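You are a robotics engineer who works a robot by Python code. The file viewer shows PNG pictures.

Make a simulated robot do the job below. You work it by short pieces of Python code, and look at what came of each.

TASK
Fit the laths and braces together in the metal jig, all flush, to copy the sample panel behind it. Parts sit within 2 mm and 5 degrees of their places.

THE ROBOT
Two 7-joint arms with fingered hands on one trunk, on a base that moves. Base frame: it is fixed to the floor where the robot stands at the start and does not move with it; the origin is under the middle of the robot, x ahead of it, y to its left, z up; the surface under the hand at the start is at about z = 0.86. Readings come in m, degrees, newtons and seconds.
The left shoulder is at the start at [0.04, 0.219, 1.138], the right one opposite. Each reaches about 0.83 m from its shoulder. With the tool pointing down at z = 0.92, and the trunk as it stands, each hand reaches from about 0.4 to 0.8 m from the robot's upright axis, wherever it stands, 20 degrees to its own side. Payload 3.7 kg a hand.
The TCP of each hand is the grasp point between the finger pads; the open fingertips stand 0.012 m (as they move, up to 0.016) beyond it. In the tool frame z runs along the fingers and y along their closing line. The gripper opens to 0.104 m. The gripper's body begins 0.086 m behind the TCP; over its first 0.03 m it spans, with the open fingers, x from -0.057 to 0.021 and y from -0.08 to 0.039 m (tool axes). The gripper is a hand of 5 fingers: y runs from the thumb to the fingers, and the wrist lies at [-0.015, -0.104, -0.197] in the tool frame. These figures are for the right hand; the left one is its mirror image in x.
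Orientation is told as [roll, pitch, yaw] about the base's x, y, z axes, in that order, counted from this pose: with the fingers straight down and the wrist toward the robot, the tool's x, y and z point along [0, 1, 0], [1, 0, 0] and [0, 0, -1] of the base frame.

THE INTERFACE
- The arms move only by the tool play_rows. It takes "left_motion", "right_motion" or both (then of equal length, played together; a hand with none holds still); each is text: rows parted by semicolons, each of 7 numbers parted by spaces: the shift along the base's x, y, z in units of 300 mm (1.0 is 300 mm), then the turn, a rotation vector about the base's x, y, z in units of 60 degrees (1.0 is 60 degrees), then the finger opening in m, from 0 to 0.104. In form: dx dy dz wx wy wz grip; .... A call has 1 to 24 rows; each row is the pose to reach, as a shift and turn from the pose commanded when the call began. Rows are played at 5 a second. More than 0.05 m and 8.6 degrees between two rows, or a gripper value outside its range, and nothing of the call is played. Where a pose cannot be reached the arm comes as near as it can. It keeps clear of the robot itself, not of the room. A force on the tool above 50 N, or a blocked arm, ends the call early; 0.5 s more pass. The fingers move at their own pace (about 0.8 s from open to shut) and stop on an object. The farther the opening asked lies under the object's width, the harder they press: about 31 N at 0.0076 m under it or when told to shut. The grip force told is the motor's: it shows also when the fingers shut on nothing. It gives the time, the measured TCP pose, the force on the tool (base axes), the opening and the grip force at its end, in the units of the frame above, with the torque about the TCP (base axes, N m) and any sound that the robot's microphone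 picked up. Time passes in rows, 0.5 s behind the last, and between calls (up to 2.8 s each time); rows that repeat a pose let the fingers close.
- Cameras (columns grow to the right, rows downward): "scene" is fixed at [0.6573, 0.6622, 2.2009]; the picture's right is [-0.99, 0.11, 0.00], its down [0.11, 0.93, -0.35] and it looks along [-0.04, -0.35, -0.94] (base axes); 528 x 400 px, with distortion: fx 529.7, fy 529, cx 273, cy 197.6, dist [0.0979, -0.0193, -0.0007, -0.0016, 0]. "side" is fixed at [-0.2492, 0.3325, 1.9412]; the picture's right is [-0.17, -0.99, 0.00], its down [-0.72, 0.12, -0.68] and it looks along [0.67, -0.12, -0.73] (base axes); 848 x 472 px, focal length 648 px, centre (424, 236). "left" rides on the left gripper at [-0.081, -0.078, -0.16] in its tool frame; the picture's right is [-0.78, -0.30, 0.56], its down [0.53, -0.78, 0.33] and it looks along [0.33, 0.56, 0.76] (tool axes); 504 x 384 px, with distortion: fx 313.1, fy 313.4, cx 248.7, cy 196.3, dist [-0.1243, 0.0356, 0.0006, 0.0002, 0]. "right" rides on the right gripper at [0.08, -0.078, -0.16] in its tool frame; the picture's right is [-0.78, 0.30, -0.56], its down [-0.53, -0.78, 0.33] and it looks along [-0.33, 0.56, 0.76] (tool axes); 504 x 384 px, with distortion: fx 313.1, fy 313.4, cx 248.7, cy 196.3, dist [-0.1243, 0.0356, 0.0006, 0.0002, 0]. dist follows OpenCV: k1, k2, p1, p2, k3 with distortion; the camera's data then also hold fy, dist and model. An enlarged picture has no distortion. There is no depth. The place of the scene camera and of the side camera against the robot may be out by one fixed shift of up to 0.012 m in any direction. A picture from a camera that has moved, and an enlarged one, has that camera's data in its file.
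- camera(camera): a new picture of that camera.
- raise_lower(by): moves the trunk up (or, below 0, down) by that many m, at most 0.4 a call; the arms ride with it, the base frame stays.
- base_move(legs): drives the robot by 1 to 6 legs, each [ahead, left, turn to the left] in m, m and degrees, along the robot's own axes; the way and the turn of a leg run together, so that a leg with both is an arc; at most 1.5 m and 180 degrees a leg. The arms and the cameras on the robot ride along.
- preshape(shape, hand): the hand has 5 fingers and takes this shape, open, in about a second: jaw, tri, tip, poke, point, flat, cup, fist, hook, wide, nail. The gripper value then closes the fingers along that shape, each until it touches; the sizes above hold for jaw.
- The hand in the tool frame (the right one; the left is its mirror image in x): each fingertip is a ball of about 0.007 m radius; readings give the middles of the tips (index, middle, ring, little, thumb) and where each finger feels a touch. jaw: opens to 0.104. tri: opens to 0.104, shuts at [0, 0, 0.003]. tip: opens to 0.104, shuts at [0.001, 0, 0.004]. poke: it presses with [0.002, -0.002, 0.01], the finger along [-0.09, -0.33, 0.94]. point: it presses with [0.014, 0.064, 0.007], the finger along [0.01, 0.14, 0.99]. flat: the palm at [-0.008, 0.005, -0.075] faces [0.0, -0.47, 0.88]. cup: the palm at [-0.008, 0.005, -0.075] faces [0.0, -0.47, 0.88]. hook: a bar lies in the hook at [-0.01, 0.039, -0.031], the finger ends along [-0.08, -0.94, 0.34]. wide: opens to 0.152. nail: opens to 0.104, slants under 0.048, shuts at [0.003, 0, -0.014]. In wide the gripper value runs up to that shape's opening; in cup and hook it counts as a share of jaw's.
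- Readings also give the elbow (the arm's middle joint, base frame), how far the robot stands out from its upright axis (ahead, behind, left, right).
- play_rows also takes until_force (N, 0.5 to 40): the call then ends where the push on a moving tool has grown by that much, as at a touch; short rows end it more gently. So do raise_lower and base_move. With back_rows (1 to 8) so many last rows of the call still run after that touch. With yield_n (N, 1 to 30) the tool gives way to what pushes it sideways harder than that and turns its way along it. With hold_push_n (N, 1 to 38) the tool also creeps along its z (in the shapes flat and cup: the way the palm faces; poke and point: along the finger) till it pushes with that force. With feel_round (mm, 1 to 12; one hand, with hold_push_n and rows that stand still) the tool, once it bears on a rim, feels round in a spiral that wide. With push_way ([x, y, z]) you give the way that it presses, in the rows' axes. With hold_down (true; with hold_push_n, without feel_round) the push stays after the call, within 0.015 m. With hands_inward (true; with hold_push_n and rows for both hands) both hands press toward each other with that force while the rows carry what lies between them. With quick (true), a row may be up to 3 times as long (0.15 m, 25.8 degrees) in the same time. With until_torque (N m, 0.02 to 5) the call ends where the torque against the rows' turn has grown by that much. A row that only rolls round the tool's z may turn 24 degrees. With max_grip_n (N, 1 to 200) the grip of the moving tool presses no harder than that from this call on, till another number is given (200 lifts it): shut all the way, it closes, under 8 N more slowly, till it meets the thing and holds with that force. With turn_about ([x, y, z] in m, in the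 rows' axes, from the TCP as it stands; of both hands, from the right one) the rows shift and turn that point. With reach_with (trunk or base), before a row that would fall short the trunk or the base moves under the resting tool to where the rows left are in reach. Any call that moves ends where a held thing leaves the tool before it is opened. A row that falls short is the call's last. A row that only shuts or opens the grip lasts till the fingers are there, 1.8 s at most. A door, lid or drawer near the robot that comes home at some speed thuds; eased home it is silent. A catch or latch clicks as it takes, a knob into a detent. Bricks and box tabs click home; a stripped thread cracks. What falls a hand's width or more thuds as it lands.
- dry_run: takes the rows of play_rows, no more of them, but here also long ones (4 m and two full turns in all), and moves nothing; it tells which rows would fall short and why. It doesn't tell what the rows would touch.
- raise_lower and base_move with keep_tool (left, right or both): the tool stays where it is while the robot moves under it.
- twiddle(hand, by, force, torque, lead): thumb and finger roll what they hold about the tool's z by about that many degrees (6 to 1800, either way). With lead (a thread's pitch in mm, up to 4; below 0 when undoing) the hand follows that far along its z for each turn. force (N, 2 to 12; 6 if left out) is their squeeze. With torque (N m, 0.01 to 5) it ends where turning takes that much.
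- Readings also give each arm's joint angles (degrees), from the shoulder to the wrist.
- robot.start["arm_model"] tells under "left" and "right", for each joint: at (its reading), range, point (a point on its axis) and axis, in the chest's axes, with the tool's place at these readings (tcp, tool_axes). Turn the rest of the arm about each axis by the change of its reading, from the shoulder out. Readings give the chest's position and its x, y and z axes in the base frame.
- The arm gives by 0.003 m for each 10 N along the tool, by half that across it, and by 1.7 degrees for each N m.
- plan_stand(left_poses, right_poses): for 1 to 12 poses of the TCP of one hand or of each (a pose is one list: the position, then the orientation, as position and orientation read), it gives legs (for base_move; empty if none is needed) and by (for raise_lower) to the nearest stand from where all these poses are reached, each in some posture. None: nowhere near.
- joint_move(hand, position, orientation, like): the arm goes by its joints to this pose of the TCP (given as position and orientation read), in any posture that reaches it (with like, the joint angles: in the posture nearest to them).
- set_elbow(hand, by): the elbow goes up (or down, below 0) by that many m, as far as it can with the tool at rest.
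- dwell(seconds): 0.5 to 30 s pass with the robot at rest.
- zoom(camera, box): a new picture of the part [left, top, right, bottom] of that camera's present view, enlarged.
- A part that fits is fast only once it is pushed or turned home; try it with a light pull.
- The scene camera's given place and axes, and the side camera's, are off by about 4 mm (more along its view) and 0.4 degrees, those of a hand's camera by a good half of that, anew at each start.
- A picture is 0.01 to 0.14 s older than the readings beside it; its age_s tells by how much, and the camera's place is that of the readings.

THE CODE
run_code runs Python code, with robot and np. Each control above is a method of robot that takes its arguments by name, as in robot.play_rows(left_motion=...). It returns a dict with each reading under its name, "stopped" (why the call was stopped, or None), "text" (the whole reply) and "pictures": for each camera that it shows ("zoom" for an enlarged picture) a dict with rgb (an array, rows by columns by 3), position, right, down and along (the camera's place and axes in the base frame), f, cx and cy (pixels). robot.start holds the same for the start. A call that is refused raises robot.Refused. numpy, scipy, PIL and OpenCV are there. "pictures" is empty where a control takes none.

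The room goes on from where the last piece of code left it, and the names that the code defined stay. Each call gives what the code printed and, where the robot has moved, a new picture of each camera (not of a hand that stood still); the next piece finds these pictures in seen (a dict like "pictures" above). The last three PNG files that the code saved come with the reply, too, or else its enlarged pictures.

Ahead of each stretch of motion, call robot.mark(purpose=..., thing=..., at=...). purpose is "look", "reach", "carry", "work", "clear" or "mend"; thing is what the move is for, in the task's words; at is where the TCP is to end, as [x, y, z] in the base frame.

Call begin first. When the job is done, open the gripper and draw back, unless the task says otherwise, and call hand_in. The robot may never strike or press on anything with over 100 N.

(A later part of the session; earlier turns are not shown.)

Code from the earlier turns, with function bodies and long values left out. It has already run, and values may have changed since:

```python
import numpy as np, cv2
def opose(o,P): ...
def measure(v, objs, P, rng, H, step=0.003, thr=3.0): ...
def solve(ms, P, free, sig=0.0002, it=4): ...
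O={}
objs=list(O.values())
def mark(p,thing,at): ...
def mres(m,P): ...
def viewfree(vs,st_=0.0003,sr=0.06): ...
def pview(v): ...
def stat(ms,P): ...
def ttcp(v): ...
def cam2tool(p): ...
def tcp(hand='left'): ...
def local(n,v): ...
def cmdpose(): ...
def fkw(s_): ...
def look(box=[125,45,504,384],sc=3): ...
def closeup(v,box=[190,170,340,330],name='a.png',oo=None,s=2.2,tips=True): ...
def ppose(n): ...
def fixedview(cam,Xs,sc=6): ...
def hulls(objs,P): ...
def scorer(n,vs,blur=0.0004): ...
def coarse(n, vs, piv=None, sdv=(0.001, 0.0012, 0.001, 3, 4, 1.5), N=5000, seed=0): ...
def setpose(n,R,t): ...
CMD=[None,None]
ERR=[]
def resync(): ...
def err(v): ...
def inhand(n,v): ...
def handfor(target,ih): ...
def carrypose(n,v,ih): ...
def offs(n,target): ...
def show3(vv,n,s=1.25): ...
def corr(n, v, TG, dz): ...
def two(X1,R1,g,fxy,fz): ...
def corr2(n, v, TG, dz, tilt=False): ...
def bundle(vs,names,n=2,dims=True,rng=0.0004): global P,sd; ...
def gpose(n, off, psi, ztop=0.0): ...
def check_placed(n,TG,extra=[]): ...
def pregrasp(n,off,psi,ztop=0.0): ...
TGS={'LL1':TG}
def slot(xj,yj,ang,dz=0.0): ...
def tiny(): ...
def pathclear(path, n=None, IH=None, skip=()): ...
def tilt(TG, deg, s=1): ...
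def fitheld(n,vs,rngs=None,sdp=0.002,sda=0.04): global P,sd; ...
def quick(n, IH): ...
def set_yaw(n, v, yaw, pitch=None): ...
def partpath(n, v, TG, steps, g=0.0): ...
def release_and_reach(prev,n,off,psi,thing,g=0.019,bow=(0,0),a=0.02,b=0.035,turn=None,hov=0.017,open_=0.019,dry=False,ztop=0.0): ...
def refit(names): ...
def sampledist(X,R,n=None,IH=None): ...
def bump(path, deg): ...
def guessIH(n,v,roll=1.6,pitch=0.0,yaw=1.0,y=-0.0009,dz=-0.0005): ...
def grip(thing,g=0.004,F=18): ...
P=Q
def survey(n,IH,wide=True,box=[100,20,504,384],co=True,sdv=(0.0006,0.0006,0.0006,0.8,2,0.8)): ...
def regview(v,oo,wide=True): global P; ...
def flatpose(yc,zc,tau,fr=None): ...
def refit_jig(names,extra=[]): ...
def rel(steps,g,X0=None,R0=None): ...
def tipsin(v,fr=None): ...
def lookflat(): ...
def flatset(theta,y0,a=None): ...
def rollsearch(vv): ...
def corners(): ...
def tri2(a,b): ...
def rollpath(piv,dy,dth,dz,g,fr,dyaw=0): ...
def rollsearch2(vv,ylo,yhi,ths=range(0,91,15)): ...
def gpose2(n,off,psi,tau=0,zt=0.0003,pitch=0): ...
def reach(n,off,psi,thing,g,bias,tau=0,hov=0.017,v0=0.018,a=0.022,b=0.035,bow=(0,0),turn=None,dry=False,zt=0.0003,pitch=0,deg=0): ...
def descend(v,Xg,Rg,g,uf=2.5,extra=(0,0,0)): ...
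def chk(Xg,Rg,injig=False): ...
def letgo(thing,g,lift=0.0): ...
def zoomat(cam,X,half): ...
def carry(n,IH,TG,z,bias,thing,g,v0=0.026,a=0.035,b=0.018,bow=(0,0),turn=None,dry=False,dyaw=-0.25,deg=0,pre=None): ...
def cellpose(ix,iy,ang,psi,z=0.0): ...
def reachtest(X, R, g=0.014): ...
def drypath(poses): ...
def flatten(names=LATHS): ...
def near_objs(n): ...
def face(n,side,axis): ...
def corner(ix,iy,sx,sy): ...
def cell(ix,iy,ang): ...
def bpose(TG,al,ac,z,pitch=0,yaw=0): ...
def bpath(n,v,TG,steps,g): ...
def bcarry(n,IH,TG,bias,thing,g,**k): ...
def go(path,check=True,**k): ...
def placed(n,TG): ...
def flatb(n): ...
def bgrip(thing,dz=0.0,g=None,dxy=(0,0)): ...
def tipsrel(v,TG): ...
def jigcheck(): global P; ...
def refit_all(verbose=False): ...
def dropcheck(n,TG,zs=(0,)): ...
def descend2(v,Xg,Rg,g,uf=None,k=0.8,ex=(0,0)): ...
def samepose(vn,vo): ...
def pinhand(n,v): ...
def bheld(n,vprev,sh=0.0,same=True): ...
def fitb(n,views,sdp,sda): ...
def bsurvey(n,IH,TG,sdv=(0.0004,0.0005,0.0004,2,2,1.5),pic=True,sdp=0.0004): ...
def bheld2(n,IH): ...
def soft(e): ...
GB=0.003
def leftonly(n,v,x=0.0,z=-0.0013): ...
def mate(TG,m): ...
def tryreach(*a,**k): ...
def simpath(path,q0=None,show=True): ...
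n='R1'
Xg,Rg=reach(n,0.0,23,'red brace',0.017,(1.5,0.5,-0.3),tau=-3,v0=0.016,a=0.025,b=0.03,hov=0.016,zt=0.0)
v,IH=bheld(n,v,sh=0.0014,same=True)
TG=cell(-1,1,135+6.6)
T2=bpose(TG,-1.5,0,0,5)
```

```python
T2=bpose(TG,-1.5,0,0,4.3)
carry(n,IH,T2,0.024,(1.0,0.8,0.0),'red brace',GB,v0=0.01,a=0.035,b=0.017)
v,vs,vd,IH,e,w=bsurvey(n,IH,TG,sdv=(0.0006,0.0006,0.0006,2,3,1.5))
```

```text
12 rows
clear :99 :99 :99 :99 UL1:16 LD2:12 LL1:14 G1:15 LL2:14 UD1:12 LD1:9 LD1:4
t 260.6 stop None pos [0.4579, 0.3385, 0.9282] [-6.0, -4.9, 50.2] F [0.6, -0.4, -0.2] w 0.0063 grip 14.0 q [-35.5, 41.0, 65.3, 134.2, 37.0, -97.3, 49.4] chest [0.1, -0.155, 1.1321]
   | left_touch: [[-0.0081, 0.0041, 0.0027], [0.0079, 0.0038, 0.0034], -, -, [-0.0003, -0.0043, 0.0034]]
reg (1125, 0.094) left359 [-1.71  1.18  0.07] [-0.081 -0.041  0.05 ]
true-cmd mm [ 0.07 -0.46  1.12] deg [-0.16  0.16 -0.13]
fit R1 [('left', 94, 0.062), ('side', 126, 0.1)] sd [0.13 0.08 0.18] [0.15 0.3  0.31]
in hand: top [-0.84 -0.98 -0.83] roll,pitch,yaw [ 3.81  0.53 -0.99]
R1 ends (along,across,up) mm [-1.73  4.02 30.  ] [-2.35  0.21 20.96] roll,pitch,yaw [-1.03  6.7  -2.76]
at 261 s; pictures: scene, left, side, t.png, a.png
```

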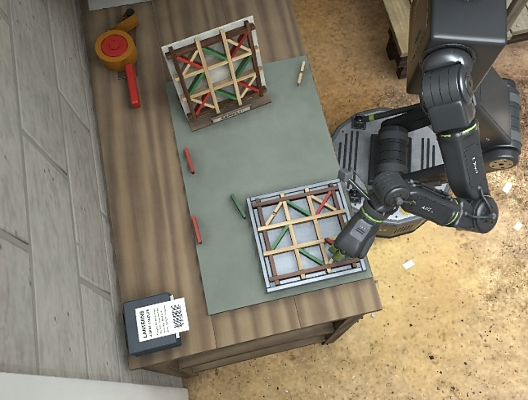

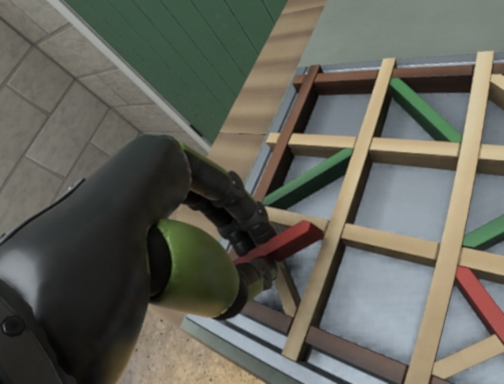

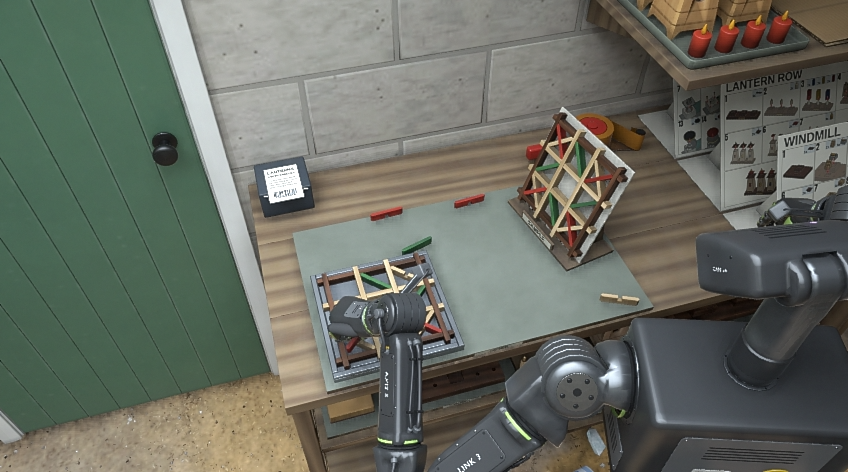

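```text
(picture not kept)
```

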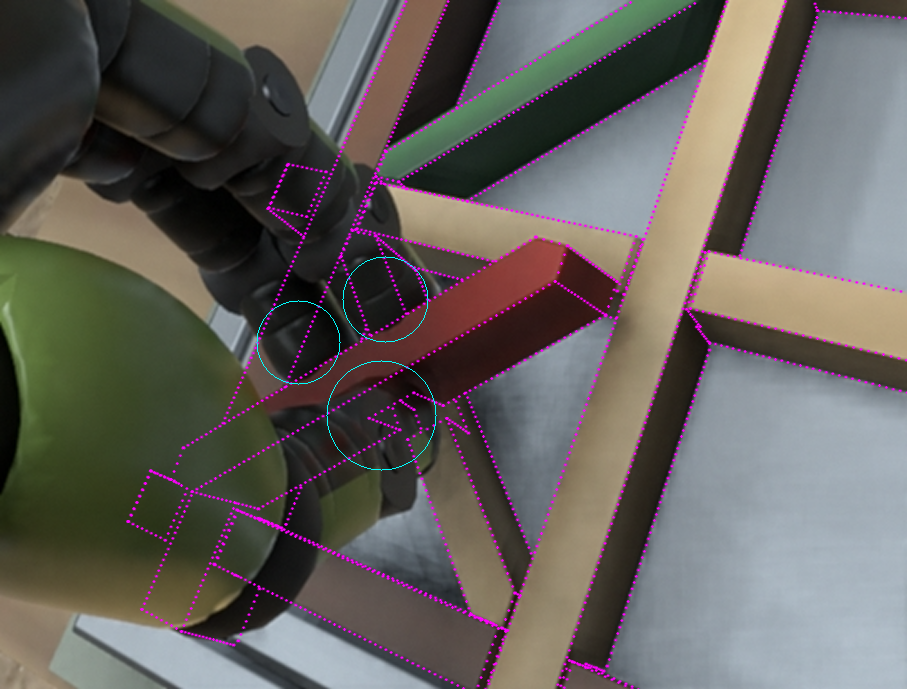

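```python
path,IH=bpath(n,v,TG,[(-1.9,0.3,21.8,5),(-1.7,0.3,17.2,5),(0.6,0.3,17.0,5)],GB)
mark('carry','red brace',handfor(TG,IH)[0]); r=go(path,check=False,until_force=3)
if r['stopped']: resync()
v,vs,vd,IH,e,w=bsurvey(n,IH,TG)
```

```text
t 261.6 stop None pos [0.4575, 0.3438, 0.9186] [-4.6, -3.9, 52.6] F [-0.1, -0.8, 0.6] w 0.0063 grip 13.1 q [-35.5, 41.9, 63.2, 133.1, 34.8, -98.8, 51.6] chest [0.1, -0.1551, 1.1321]
   | left_touch: [[-0.0082, 0.0051, 0.0025], [0.008, 0.0044, 0.0026], -, -, [0.0002, -0.0048, 0.0027]]
reg (1022, 0.095) left362 [-1.36  0.56  0.68] [-0.134  0.074 -0.037]
true-cmd mm [-0.27  0.59  1.36] deg [-0.17 -0.1  -0.33]
fit R1 [('left', 97, 0.122), ('side', 98, 0.108)] sd [0.15 0.14 0.22] [0.24 0.31 0.46]
in hand: top [-1.44 -1.02 -1.04] roll,pitch,yaw [ 3.95  2.38 -1.24]
R1 ends (along,across,up) mm [ 0.62  0.09 22.34] [ 0.03 -0.6  12.79] roll,pitch,yaw [-0.03  7.05 -0.51]
at 262 s; pictures: scene, left, side, t.png, a.png
```

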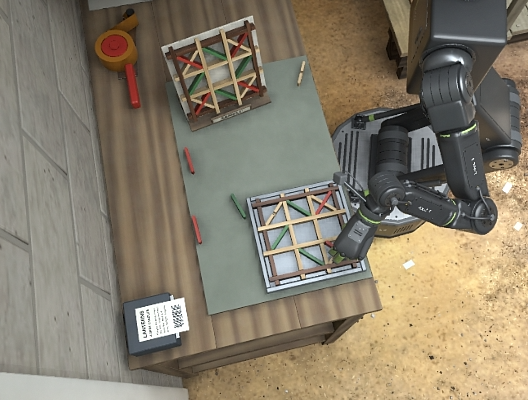

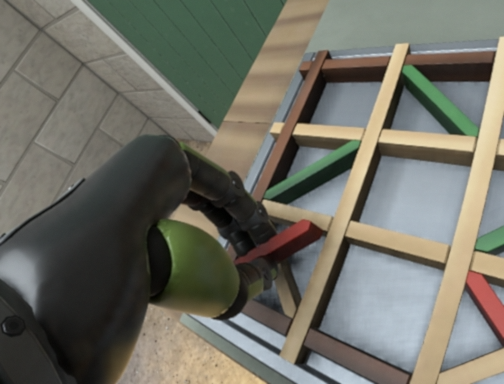

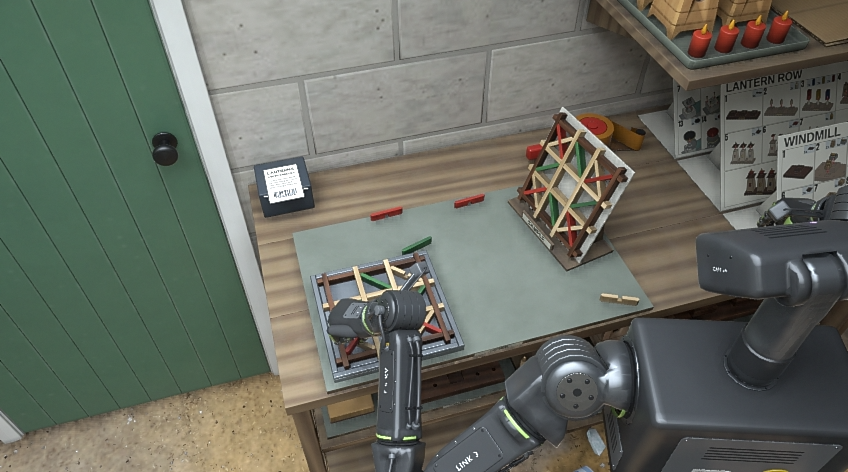

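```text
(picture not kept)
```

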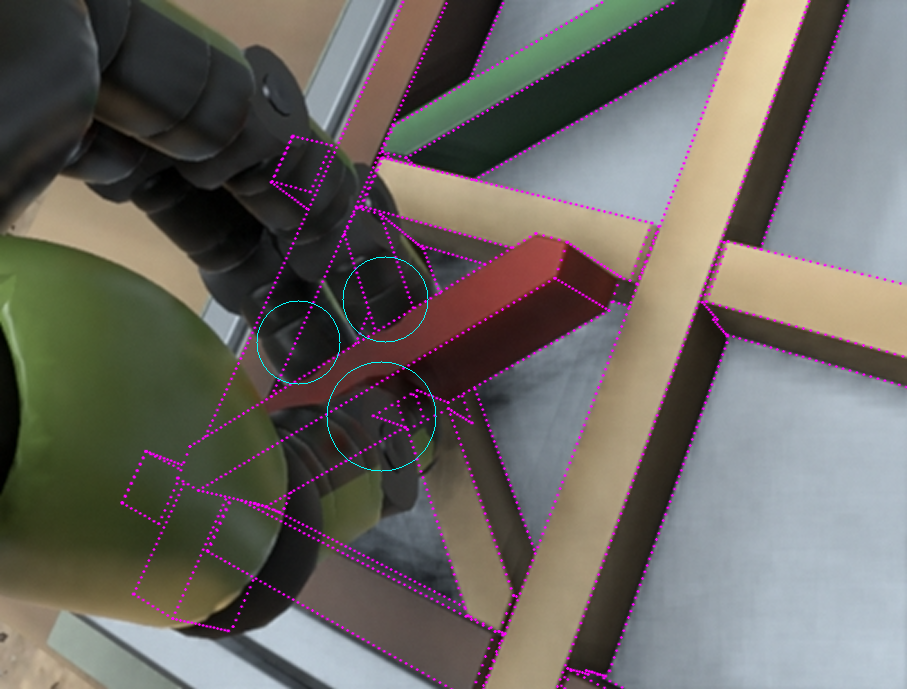

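```python
path,IH=bpath(n,v,TG,[(0.35,-0.1,15.8,3.8),(0.3,-0.1,13.2,0.5)],GB)
mark('carry','red brace',handfor(TG,IH)[0]); r=go(path,check=False,until_force=3)
if r['stopped']: resync()
v,vs,vd,IH,e,w=bsurvey(n,IH,TG); T=tipsrel(v,TG)
```

```text
t 262.5 stop None pos [0.4583, 0.3424, 0.9149] [2.2, -4.1, 52.9] F [0.9, -0.4, 1.8] w 0.0064 grip 14.1 q [-36.3, 46.5, 58.3, 133.1, 30.8, -102.8, 54.1] chest [0.1001, -0.1552, 1.1322]
   | left_touch: [[-0.0076, 0.0042, 0.0039], [0.008, 0.0038, 0.0033], -, -, [-0.0009, -0.0053, 0.0042]]
reg (905, 0.077) left365 [-1.64 -0.29 -0.75] [-0.052  0.063  0.047]
true-cmd mm [-0.61  0.32  1.16] deg [ 0.12 -0.12 -0.19]
fit R1 [('left', 93, 0.11), ('side', 130, 0.092)] sd [0.13 0.14 0.18] [0.19 0.31 0.38]
in hand: top [-1.22 -1.15 -1.31] roll,pitch,yaw [ 3.32  2.23 -1.38]
R1 ends (along,across,up) mm [ 0.7   0.23 13.37] [ 0.7   0.2  13.14] roll,pitch,yaw [-0.87  0.18 -0.02]
index, middle, thumb in the slot frame [[-6.0, -9.6, 26.7], [10.7, -10.3, 28.4], [1.2, 7.2, 26.1]]
at 262 s; pictures: scene, left, side, t.png, a.png
```

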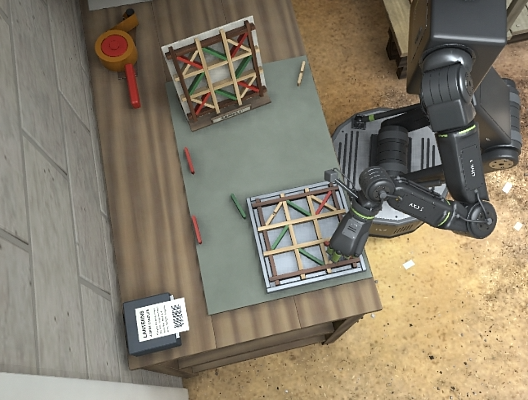

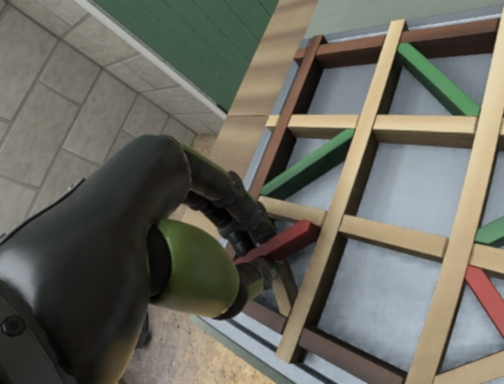

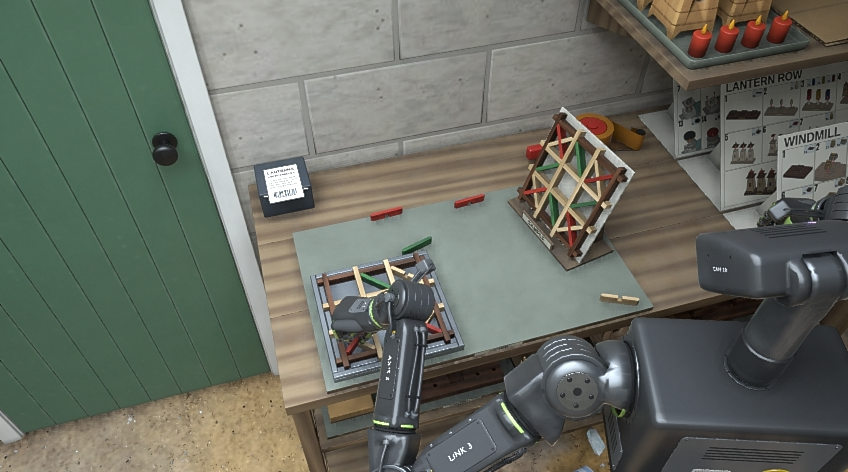

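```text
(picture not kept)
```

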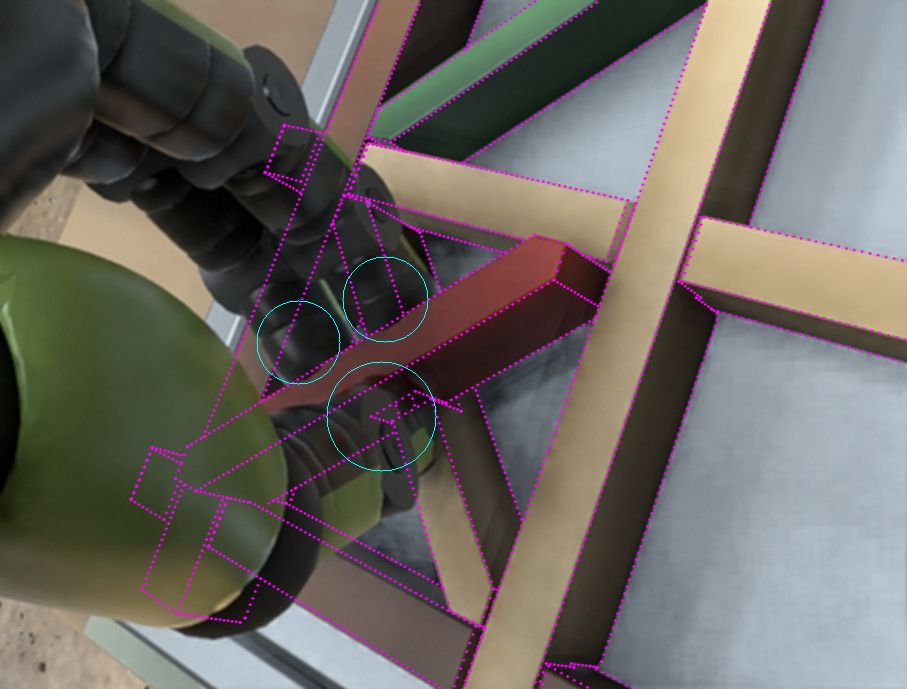

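```python
letgo('red brace',0.015,0.001)
v,e=dropcheck(n,TG,(0,3,8))
```

```text
t 263.2 stop None pos [0.4594, 0.3419, 0.9166] [1.9, -4.1, 53.0] F [-0.3, -0.4, -0.2] w 0.0122 grip 0.1 q [-36.1, 46.7, 58.3, 132.9, 31.0, -103.0, 54.1] chest [0.1001, -0.1549, 1.1321]
reg (426, 0.067) left368 [-1.36  0.83 -1.08] [-0.04   0.033 -0.078]
true-cmd mm [3.22 1.23 1.07] deg [ 0.03 -0.2  -0.24]
[(119, 3), (112, 8), (90, 0)]
fit R1 [('left', 57, 0.157), ('scene', 91, 0.345), ('side', 117, 0.135)] sd [0.15 0.11 0.13] [0.12 0.34 0.28]
R1 ends (along,across,up) mm [-0.33  0.13  5.09] [-0.33  0.01  4.64] roll,pitch,yaw [ 0.69  0.33 -0.09]
at 263 s; pictures: scene, left, side, t.png, a.png
```

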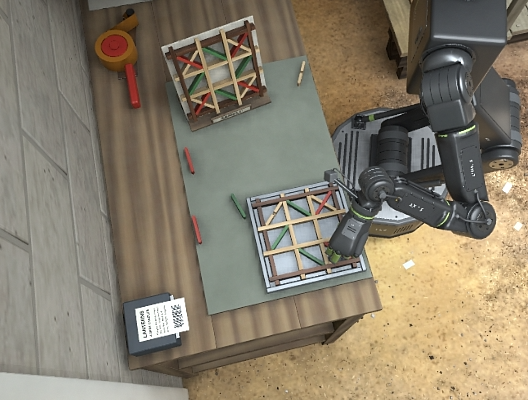

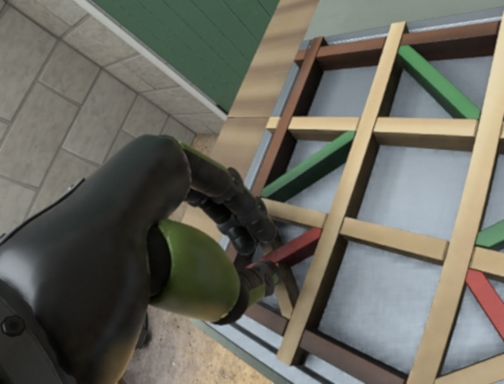

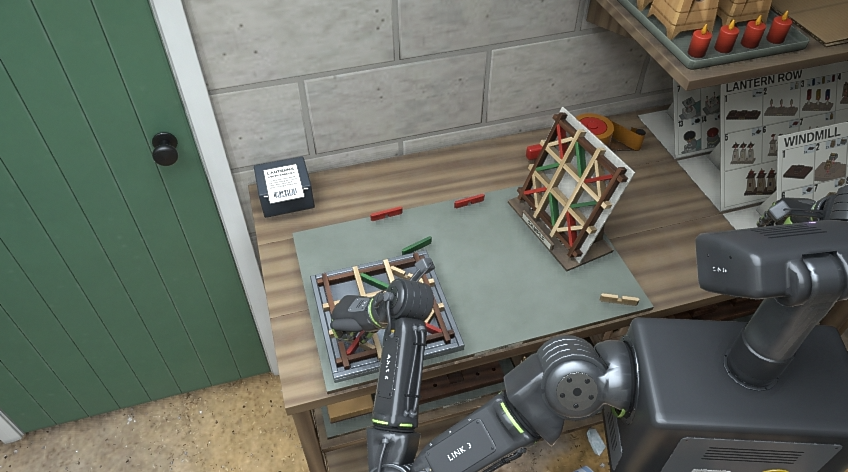

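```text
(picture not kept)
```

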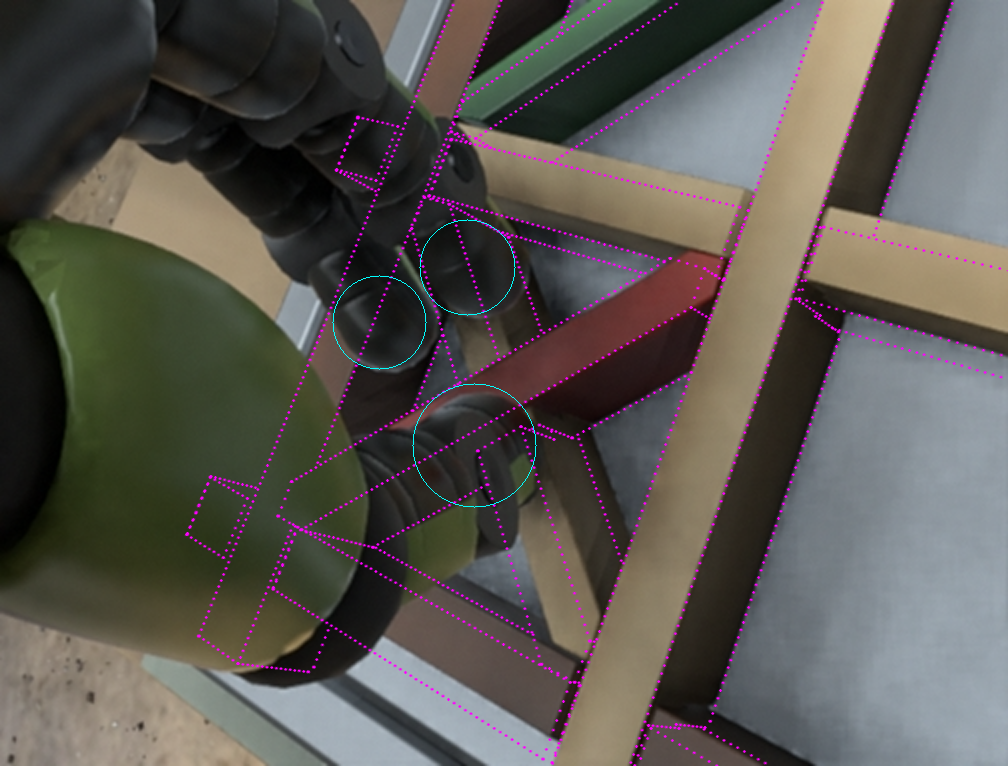

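```python
v,e=dropcheck(n,TG,(0,3))
```

```text
reg (428, 0.067) left371 [-1.34  0.84 -1.1 ] [-0.04   0.017 -0.087]
true-cmd mm [3.24 1.24 1.06] deg [ 0.03 -0.21 -0.25]
[(119, 3), (90, 0)]
fit R1 [('left', 59, 0.175), ('scene', 93, 0.372), ('side', 115, 0.131)] sd [0.15 0.11 0.13] [0.12 0.35 0.28]
R1 ends (along,across,up) mm [-0.36  0.14  5.08] [-0.36  0.    4.61] roll,pitch,yaw [ 0.72  0.35 -0.1 ]
at 263 s; pictures: t.png, a.png
```

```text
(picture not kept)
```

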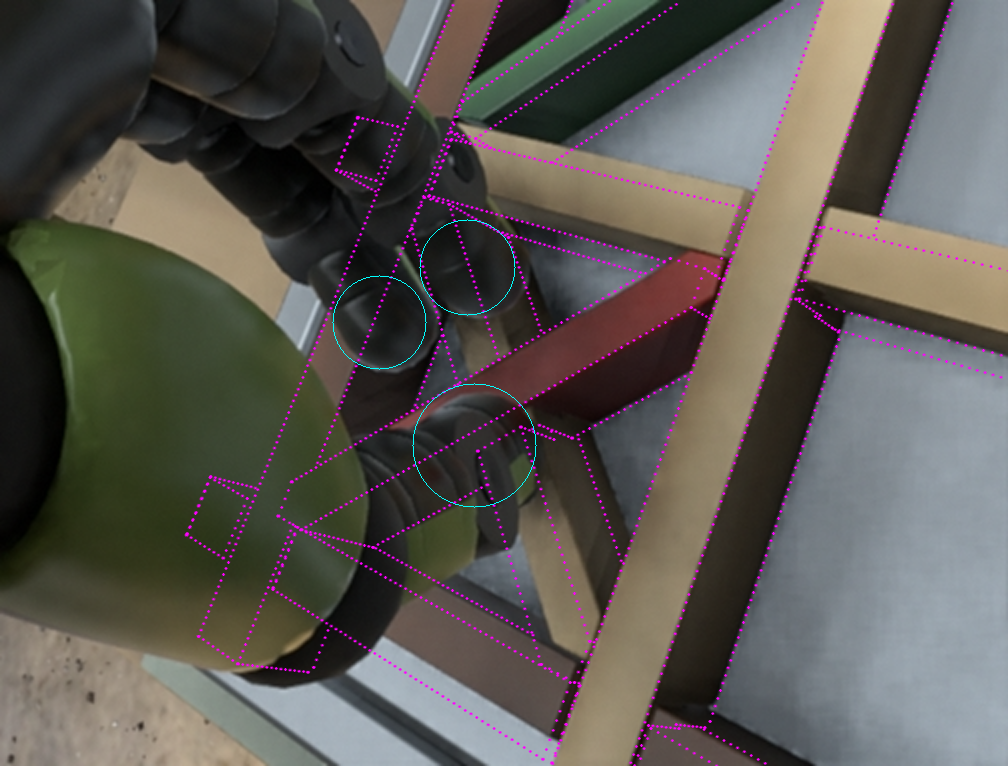

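```python
def regview(v,oo,wide=True):
    global P
    H=hulls(list(O.values()),P); nm=v['name']; names={o['name'] for o in oo}
    clean=[o for o in objs if o['kind']!='jig' and (o['name'] in names or not o.get('injig'))]
    best=None; starts=[]
    if ERR: starts.append(CMD[0]+ERR[-1][2]/1000-v['tcp'])
    starts+= [np.array([-0.0013,0.0005,-0.0003]),CMD[0]+[0.0005,0,0.0005]-v['tcp'],np.zeros(3)]
    for s0 in starts:
        for i in range(3): P[nm+'.t%d'%i]=s0[i]; P[nm+'.r%d'%i]=0.
        for rng,sig,who in [(0.003,0.0012,clean),(0.0015,0.0006,clean),(0.0008,0.0003,clean),(0.0006,0.0002,oo),(0.0004,0.00015,oo)]:
            ms=measure(v,who,P,rng,H,nocham=rng>0.0005,step=0.004 if rng>0.0005 else 0.003); P,sd_=solve(ms,P,viewfree([v],0.0012,0.1),sig,it=3)
        r_=np.abs(np.concatenate([mres(m,P) for m in ms])); sc=(r_<0.00012).sum()
        if best is None or sc>best[0]: best=(sc,dict(P),ms)
    P=best[1]; v['ms']=best[2]; print('reg',stat(v['ms'],P),end=' '); pview(v)
print(v['tcp'],CMD[0])
v,e=dropcheck(n,TG,(0,3))
```

```text
[0.4626 0.3427 0.917 ] [0.458  0.3423 0.9148]
reg (929, 0.082) left374 [-4.09  0.47 -1.01] [-0.047  0.101 -0.049]
true-cmd mm [0.5  0.86 1.15] deg [ 0.02 -0.13 -0.21]
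[(105, 3), (78, 0)]
fit R1 [('left', 56, 0.137), ('scene', 87, 0.337), ('side', 74, 0.29)] sd [0.14 0.12 0.15] [0.13 0.38 0.3 ]
R1 ends (along,across,up) mm [0.06 1.41 2.11] [ 0.01 -0.12  4.23] roll,pitch,yaw [ 1.05 -1.57 -1.11]
at 263 s; pictures: t.png, a.png
```

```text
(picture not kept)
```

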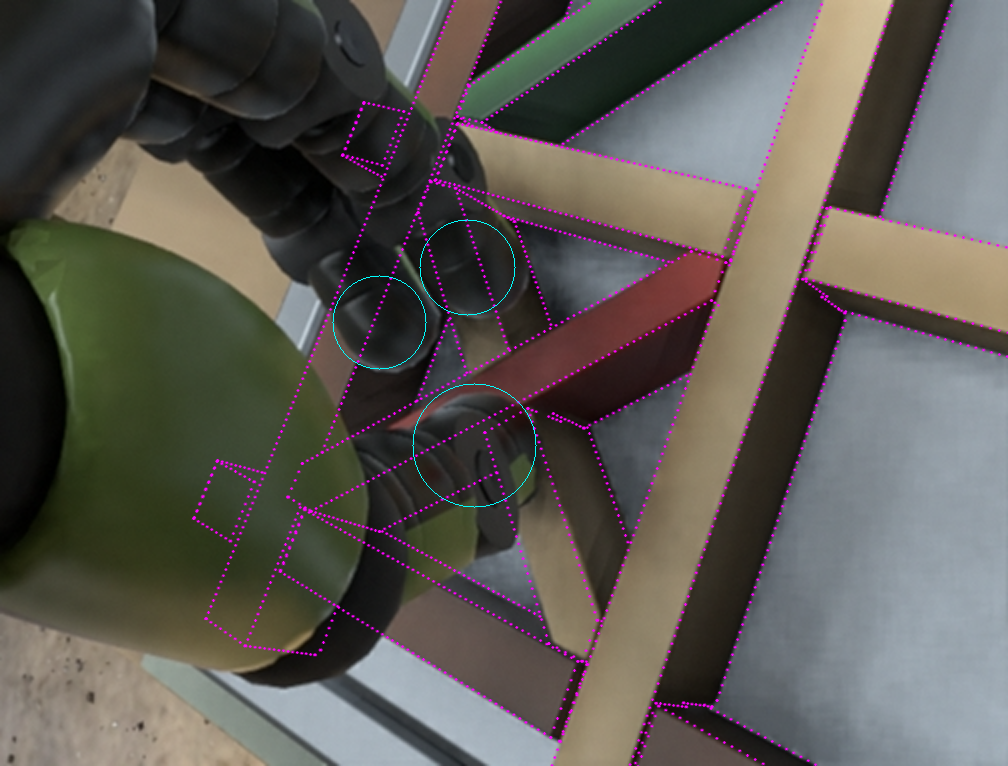

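```python
placed(n,TG)
closeup(v,[230,190,350,300],'a.png',[O[n],O['W1']],3,tips=False)
p=reach('R2',0.0,10,'red brace',0.017,(1.5,0.0,-0.5),tau=-3,v0=0.007,a=0.025,b=0.03,hov=0.016,zt=-0.0002,dry=True)
```

```text
13 rows
clear W1:1 W1:10 R1:16 UL1:19 LL1:21 G3:21 LD2:19 UL2:19 :99 :99 R2:19 R2:14 :99
[0.4599 0.3418 0.9249] [ 2.  -4.  52.8] 0.015
[0.4796 0.336  0.931 ] [ 1.9 -3.9 50.4] 0.015
[0.5105 0.327  0.9345] [ 1.8 -3.8 46.5] 0.015
[0.5474 0.3162 0.9363] [ 1.6 -3.6 41.9] 0.0152
[0.5843 0.3054 0.9369] [ 1.4 -3.5 37.4] 0.0156
[0.6213 0.2946 0.9365] [ 1.2 -3.4 32.8] 0.0159
[0.6582 0.2838 0.9353] [ 1.  -3.3 28.2] 0.0162
[0.6951 0.273  0.9332] [ 0.7 -3.2 23.6] 0.0166
[0.7319 0.2622 0.93  ] [ 0.5 -3.1 19. ] 0.0169
[0.7642 0.2528 0.9257] [ 0.3 -3.  15. ] 0.017
[0.7881 0.2458 0.9206] [ 0.1 -3.  12. ] 0.017
[0.8031 0.2414 0.9144] [ 0.  -3.  10.2] 0.017
[0.8066 0.2404 0.9074] [-0.  -3.   9.7] 0.017
every row is in reach
left fingertips at the last pose, as now bent (base frame): [[0.82, 0.234, 0.904], [0.818, 0.251, 0.905], [0.795, 0.264, 0.973], [0.791, 0.276, 0.978], [0.795, 0.239, 0.904]]
at 263 s; pictures: scene, side, a.png
```

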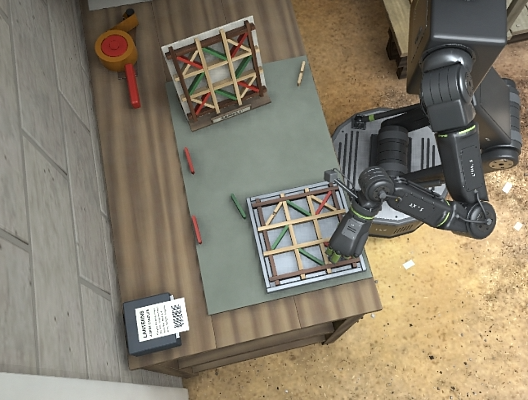

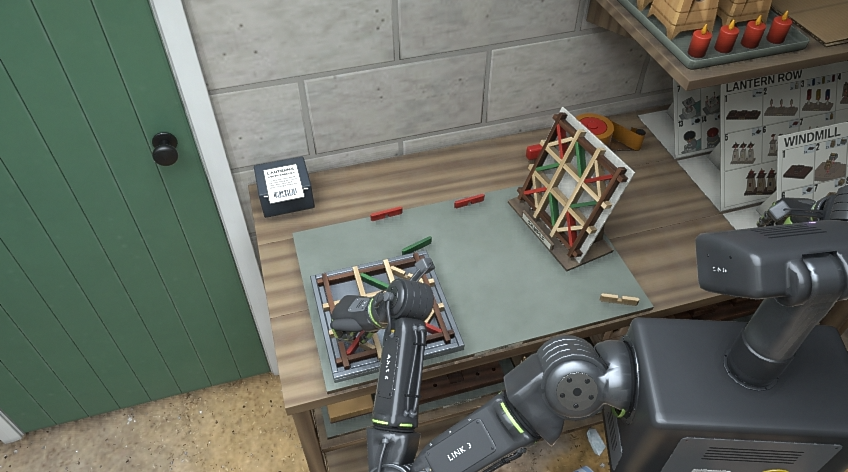

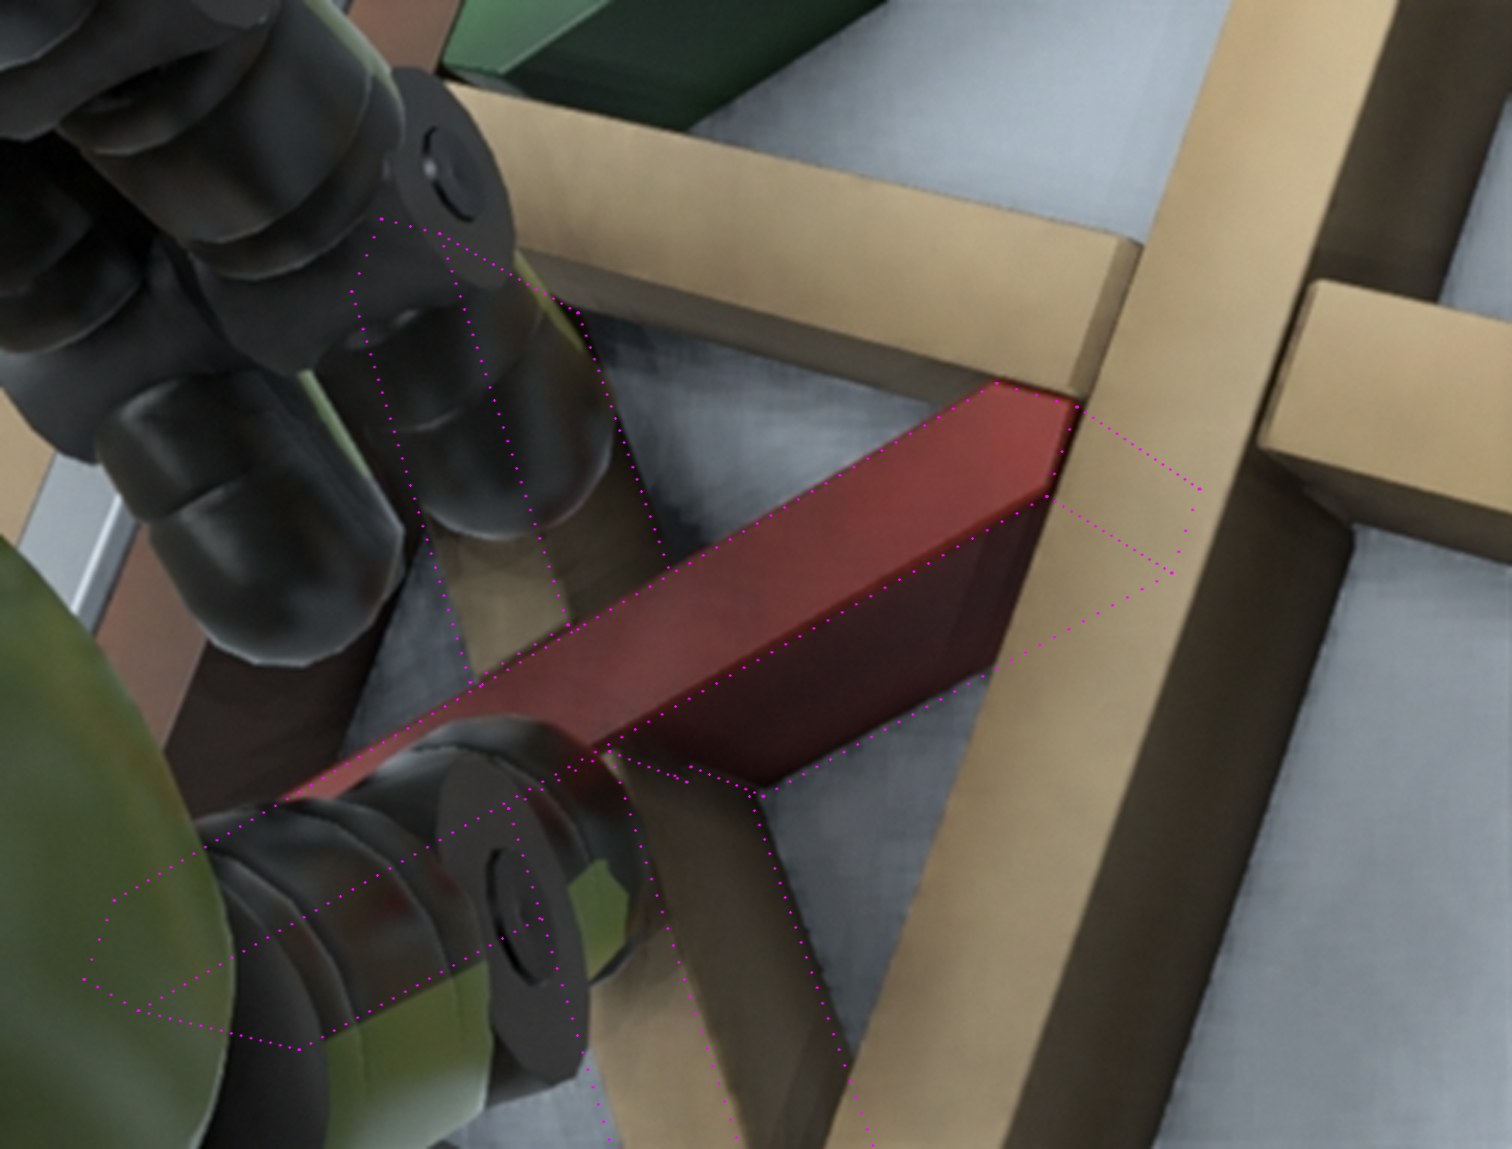

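```python
n='R2'
Xg,Rg=reach(n,0.0,10,'red brace',0.017,(1.5,0.0,-0.6),tau=-3,v0=0.007,a=0.025,b=0.03,hov=0.016,zt=-0.0003)
refit_all()
for m in ['G4','W2','W1','W3','G3','R4','G1','R1']: flatb(m)
v=chk(Xg,Rg,True)
```

```text
13 rows
clear W1:1 W1:10 R1:16 UL1:19 LL1:21 G3:21 LD2:19 UL2:19 :99 :99 R2:19 R2:14 :99
t 267.0 stop None pos [0.8087, 0.2411, 0.9068] [0.2, -2.8, 9.6] F [-0.2, -0.1, -0.1] w 0.0138 grip 0.1 q [-63.6, 124.4, 33.7, 64.1, 97.7, -31.2, 33.1] chest [0.102, -0.1552, 1.1313]
G4 ends (along,across,up) mm [-0.7   0.87  0.22] [-0.71 -0.13  0.1 ] roll,pitch,yaw [ 0.36  0.08 -0.73]
W2 ends (along,across,up) mm [-0.81  0.53 -0.05] [-0.82  1.25 -0.3 ] roll,pitch,yaw [0.03 0.18 0.53]
W1 ends (along,across,up) mm [-0.03 -0.29  0.15] [-0.03  0.5   0.01] roll,pitch,yaw [-0.07  0.1   0.58]
W3 ends (along,across,up) mm [ 0.36  0.36 -0.03] [0.36 0.37 0.  ] roll,pitch,yaw [ 0.11 -0.02  0.01]
G3 ends (along,across,up) mm [-0.06  0.47 -0.34] [-0.07 -0.64 -0.35] roll,pitch,yaw [ 0.03  0.01 -0.82]
R4 ends (along,across,up) mm [ 0.46 -0.06 -0.27] [ 0.46  0.37 -0.44] roll,pitch,yaw [-0.13  0.12  0.32]
G1 ends (along,across,up) mm [ 0.12 -0.41  0.09] [ 0.12 -0.24  0.23] roll,pitch,yaw [-0.35 -0.1   0.13]
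R1 ends (along,across,up) mm [-0.   -0.37  0.15] [-0.   -0.26  0.17] roll,pitch,yaw [-0.47 -0.01  0.08]
lath end heights {'LD1': [-0.1, -0.1], 'LL2': [-0.3, -0.3], 'LL1': [-0.3, -0.4], 'LD2': [-0.3, -0.4], 'UL1': [-0.3, -0.1], 'UD1': [-0.2, -0.2], 'UL2': [-0.4, -0.4], 'UD2': [-0.2, -0.1]}
reg (60, 0.091) left379 [-0.4   0.24  0.57] [-0.002  0.002  0.011]
true-cmd mm [ 3.11  1.27 -0.7 ] deg [ 0.03  0.02 -0.11]
hand - wanted, tool axes mm [  0.97   2.64 -15.79] deg [0.02 0.02 0.41]
at 267 s; pictures: scene, left, side, t.png
```

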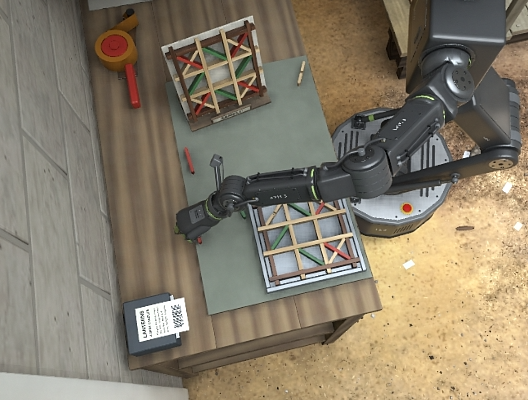

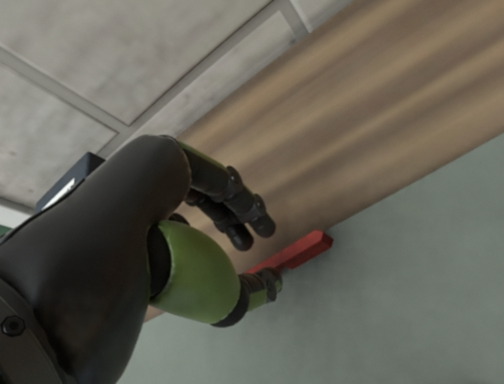

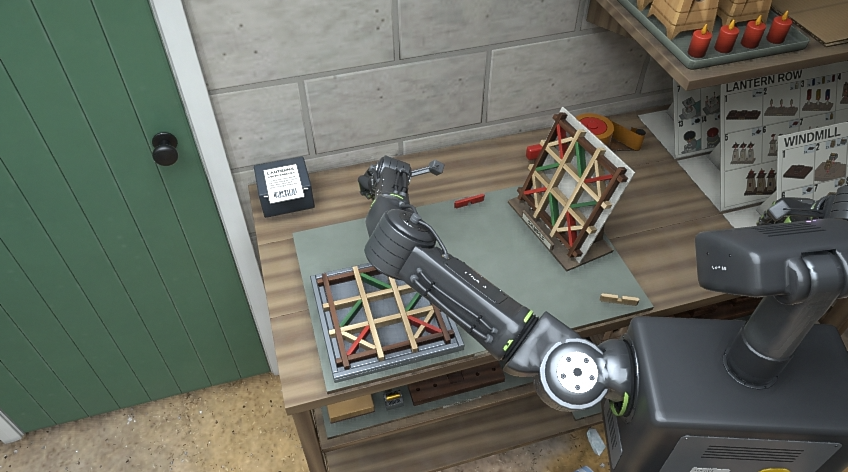

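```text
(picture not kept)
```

```python
mark('reach','red brace',Xg); descend2(v,Xg,Rg,0.017,ex=(1.2,0.5))
v=chk(Xg,Rg,True); T=tipsrel(v,opose(O[n],P)); closeup(v,[200,170,370,320],'a.png',[O[n]],1.6)
```

```text
t 268.1 stop None pos [0.808, 0.2402, 0.8869] [0.0, -2.8, 10.1] F [1.4, 0.0, 1.1] w 0.0138 grip 0.0 q [-63.4, 127.0, 27.0, 64.3, 101.0, -26.3, 35.3] chest [0.102, -0.1552, 1.1312]
reg (64, 0.046) left380 [ 0.7  -0.46  0.07] [-0.002 -0.012  0.014]
true-cmd mm [ 1.53  0.54 -1.29] deg [-0.03  0.16  0.02]
hand - wanted, tool axes mm [-0.17 -0.51  1.69] deg [ 0.14 -0.03 -0.12]
index, middle, thumb in the slot frame [[-8.7, -16.0, 10.6], [8.7, -16.1, 12.6], [1.4, 14.8, 12.4]]
at 268 s; pictures: scene, left, side, t.png, a.png
```

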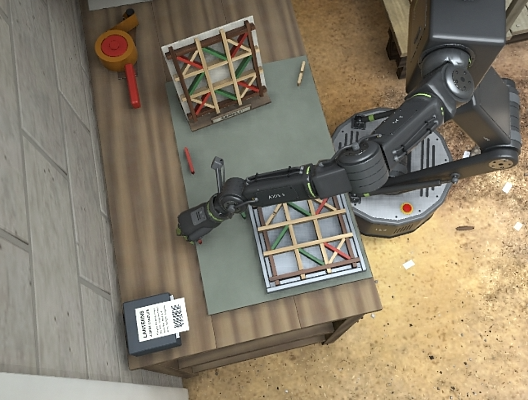

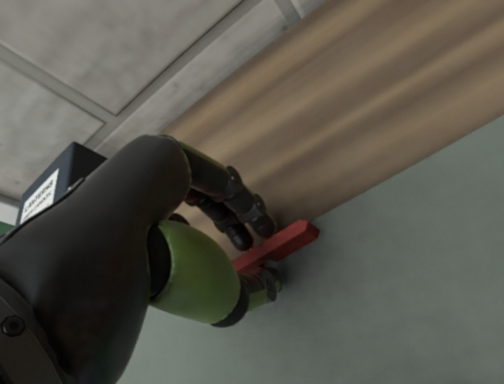

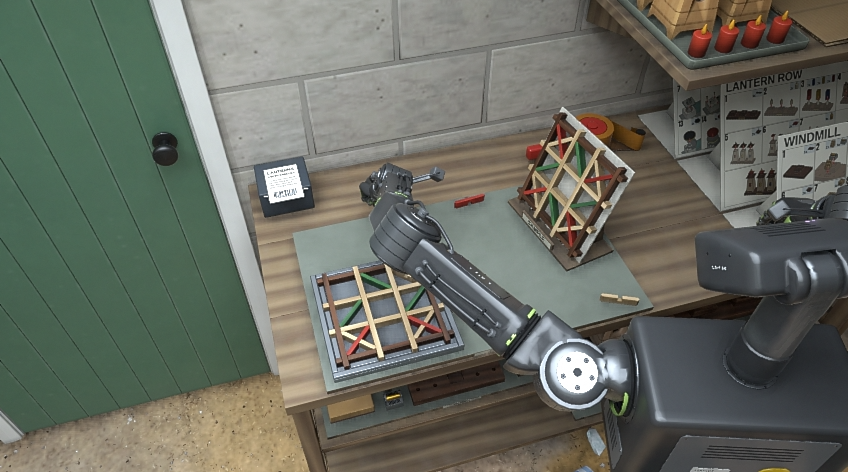

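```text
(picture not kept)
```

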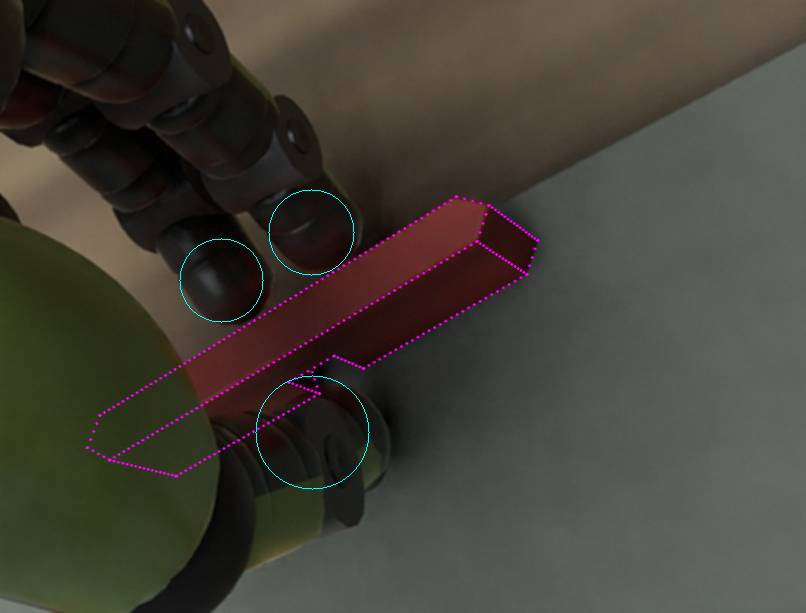

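```python
bgrip('red brace',0.5)
v,IH=bheld(n,v,sh=0.0,same=False)
```

```text
t 269.7 stop None pos [0.8074, 0.2407, 0.8895] [0.0, -2.7, 10.1] F [-0.8, 0.3, 0.3] w 0.006 grip 12.3 q [-63.4, 127.0, 27.1, 64.1, 101.2, -26.5, 35.0] chest [0.1021, -0.1552, 1.1312]
   | left_mean force: [-0.16, -0.05, 0.19]
   | left_touch: [[-0.0077, 0.0036, 0.003], [0.0096, 0.0035, 0.0029], -, -, [0.0001, -0.0042, 0.0029]]
   | right_mean force: [0.1, -0.11, 0.03]
[[-9.6  8.1  2.7]
 [ 8.9  9.6  3.2]
 [ 0.1 -9.1  2.5]]
Traceback (most recent call last):
  File "code305", line 2, in <module>
    v,IH=bheld(n,v,sh=0.0,same=False)
         ~~~~~^^^^^^^^^^^^^^^^^^^^^^^
  File "code227", line 12, in bheld
    else: regview(v,near_objs(n))
          ~~~~~~~^^^^^^^^^^^^^^^^
  File "code301", line 12, in regview
    r_=np.abs(np.concatenate([mres(m,P) for m in ms])); sc=(r_<0.00012).sum()
              ~~~~~~~~~~~~~~^^^^^^^^^^^^^^^^^^^^^^^^^
ValueError: need at least one array to concatenate
at 270 s; pictures: scene, left, side, 2494_zoom.png, 2495_zoom.png, 2496_zoom.png
```

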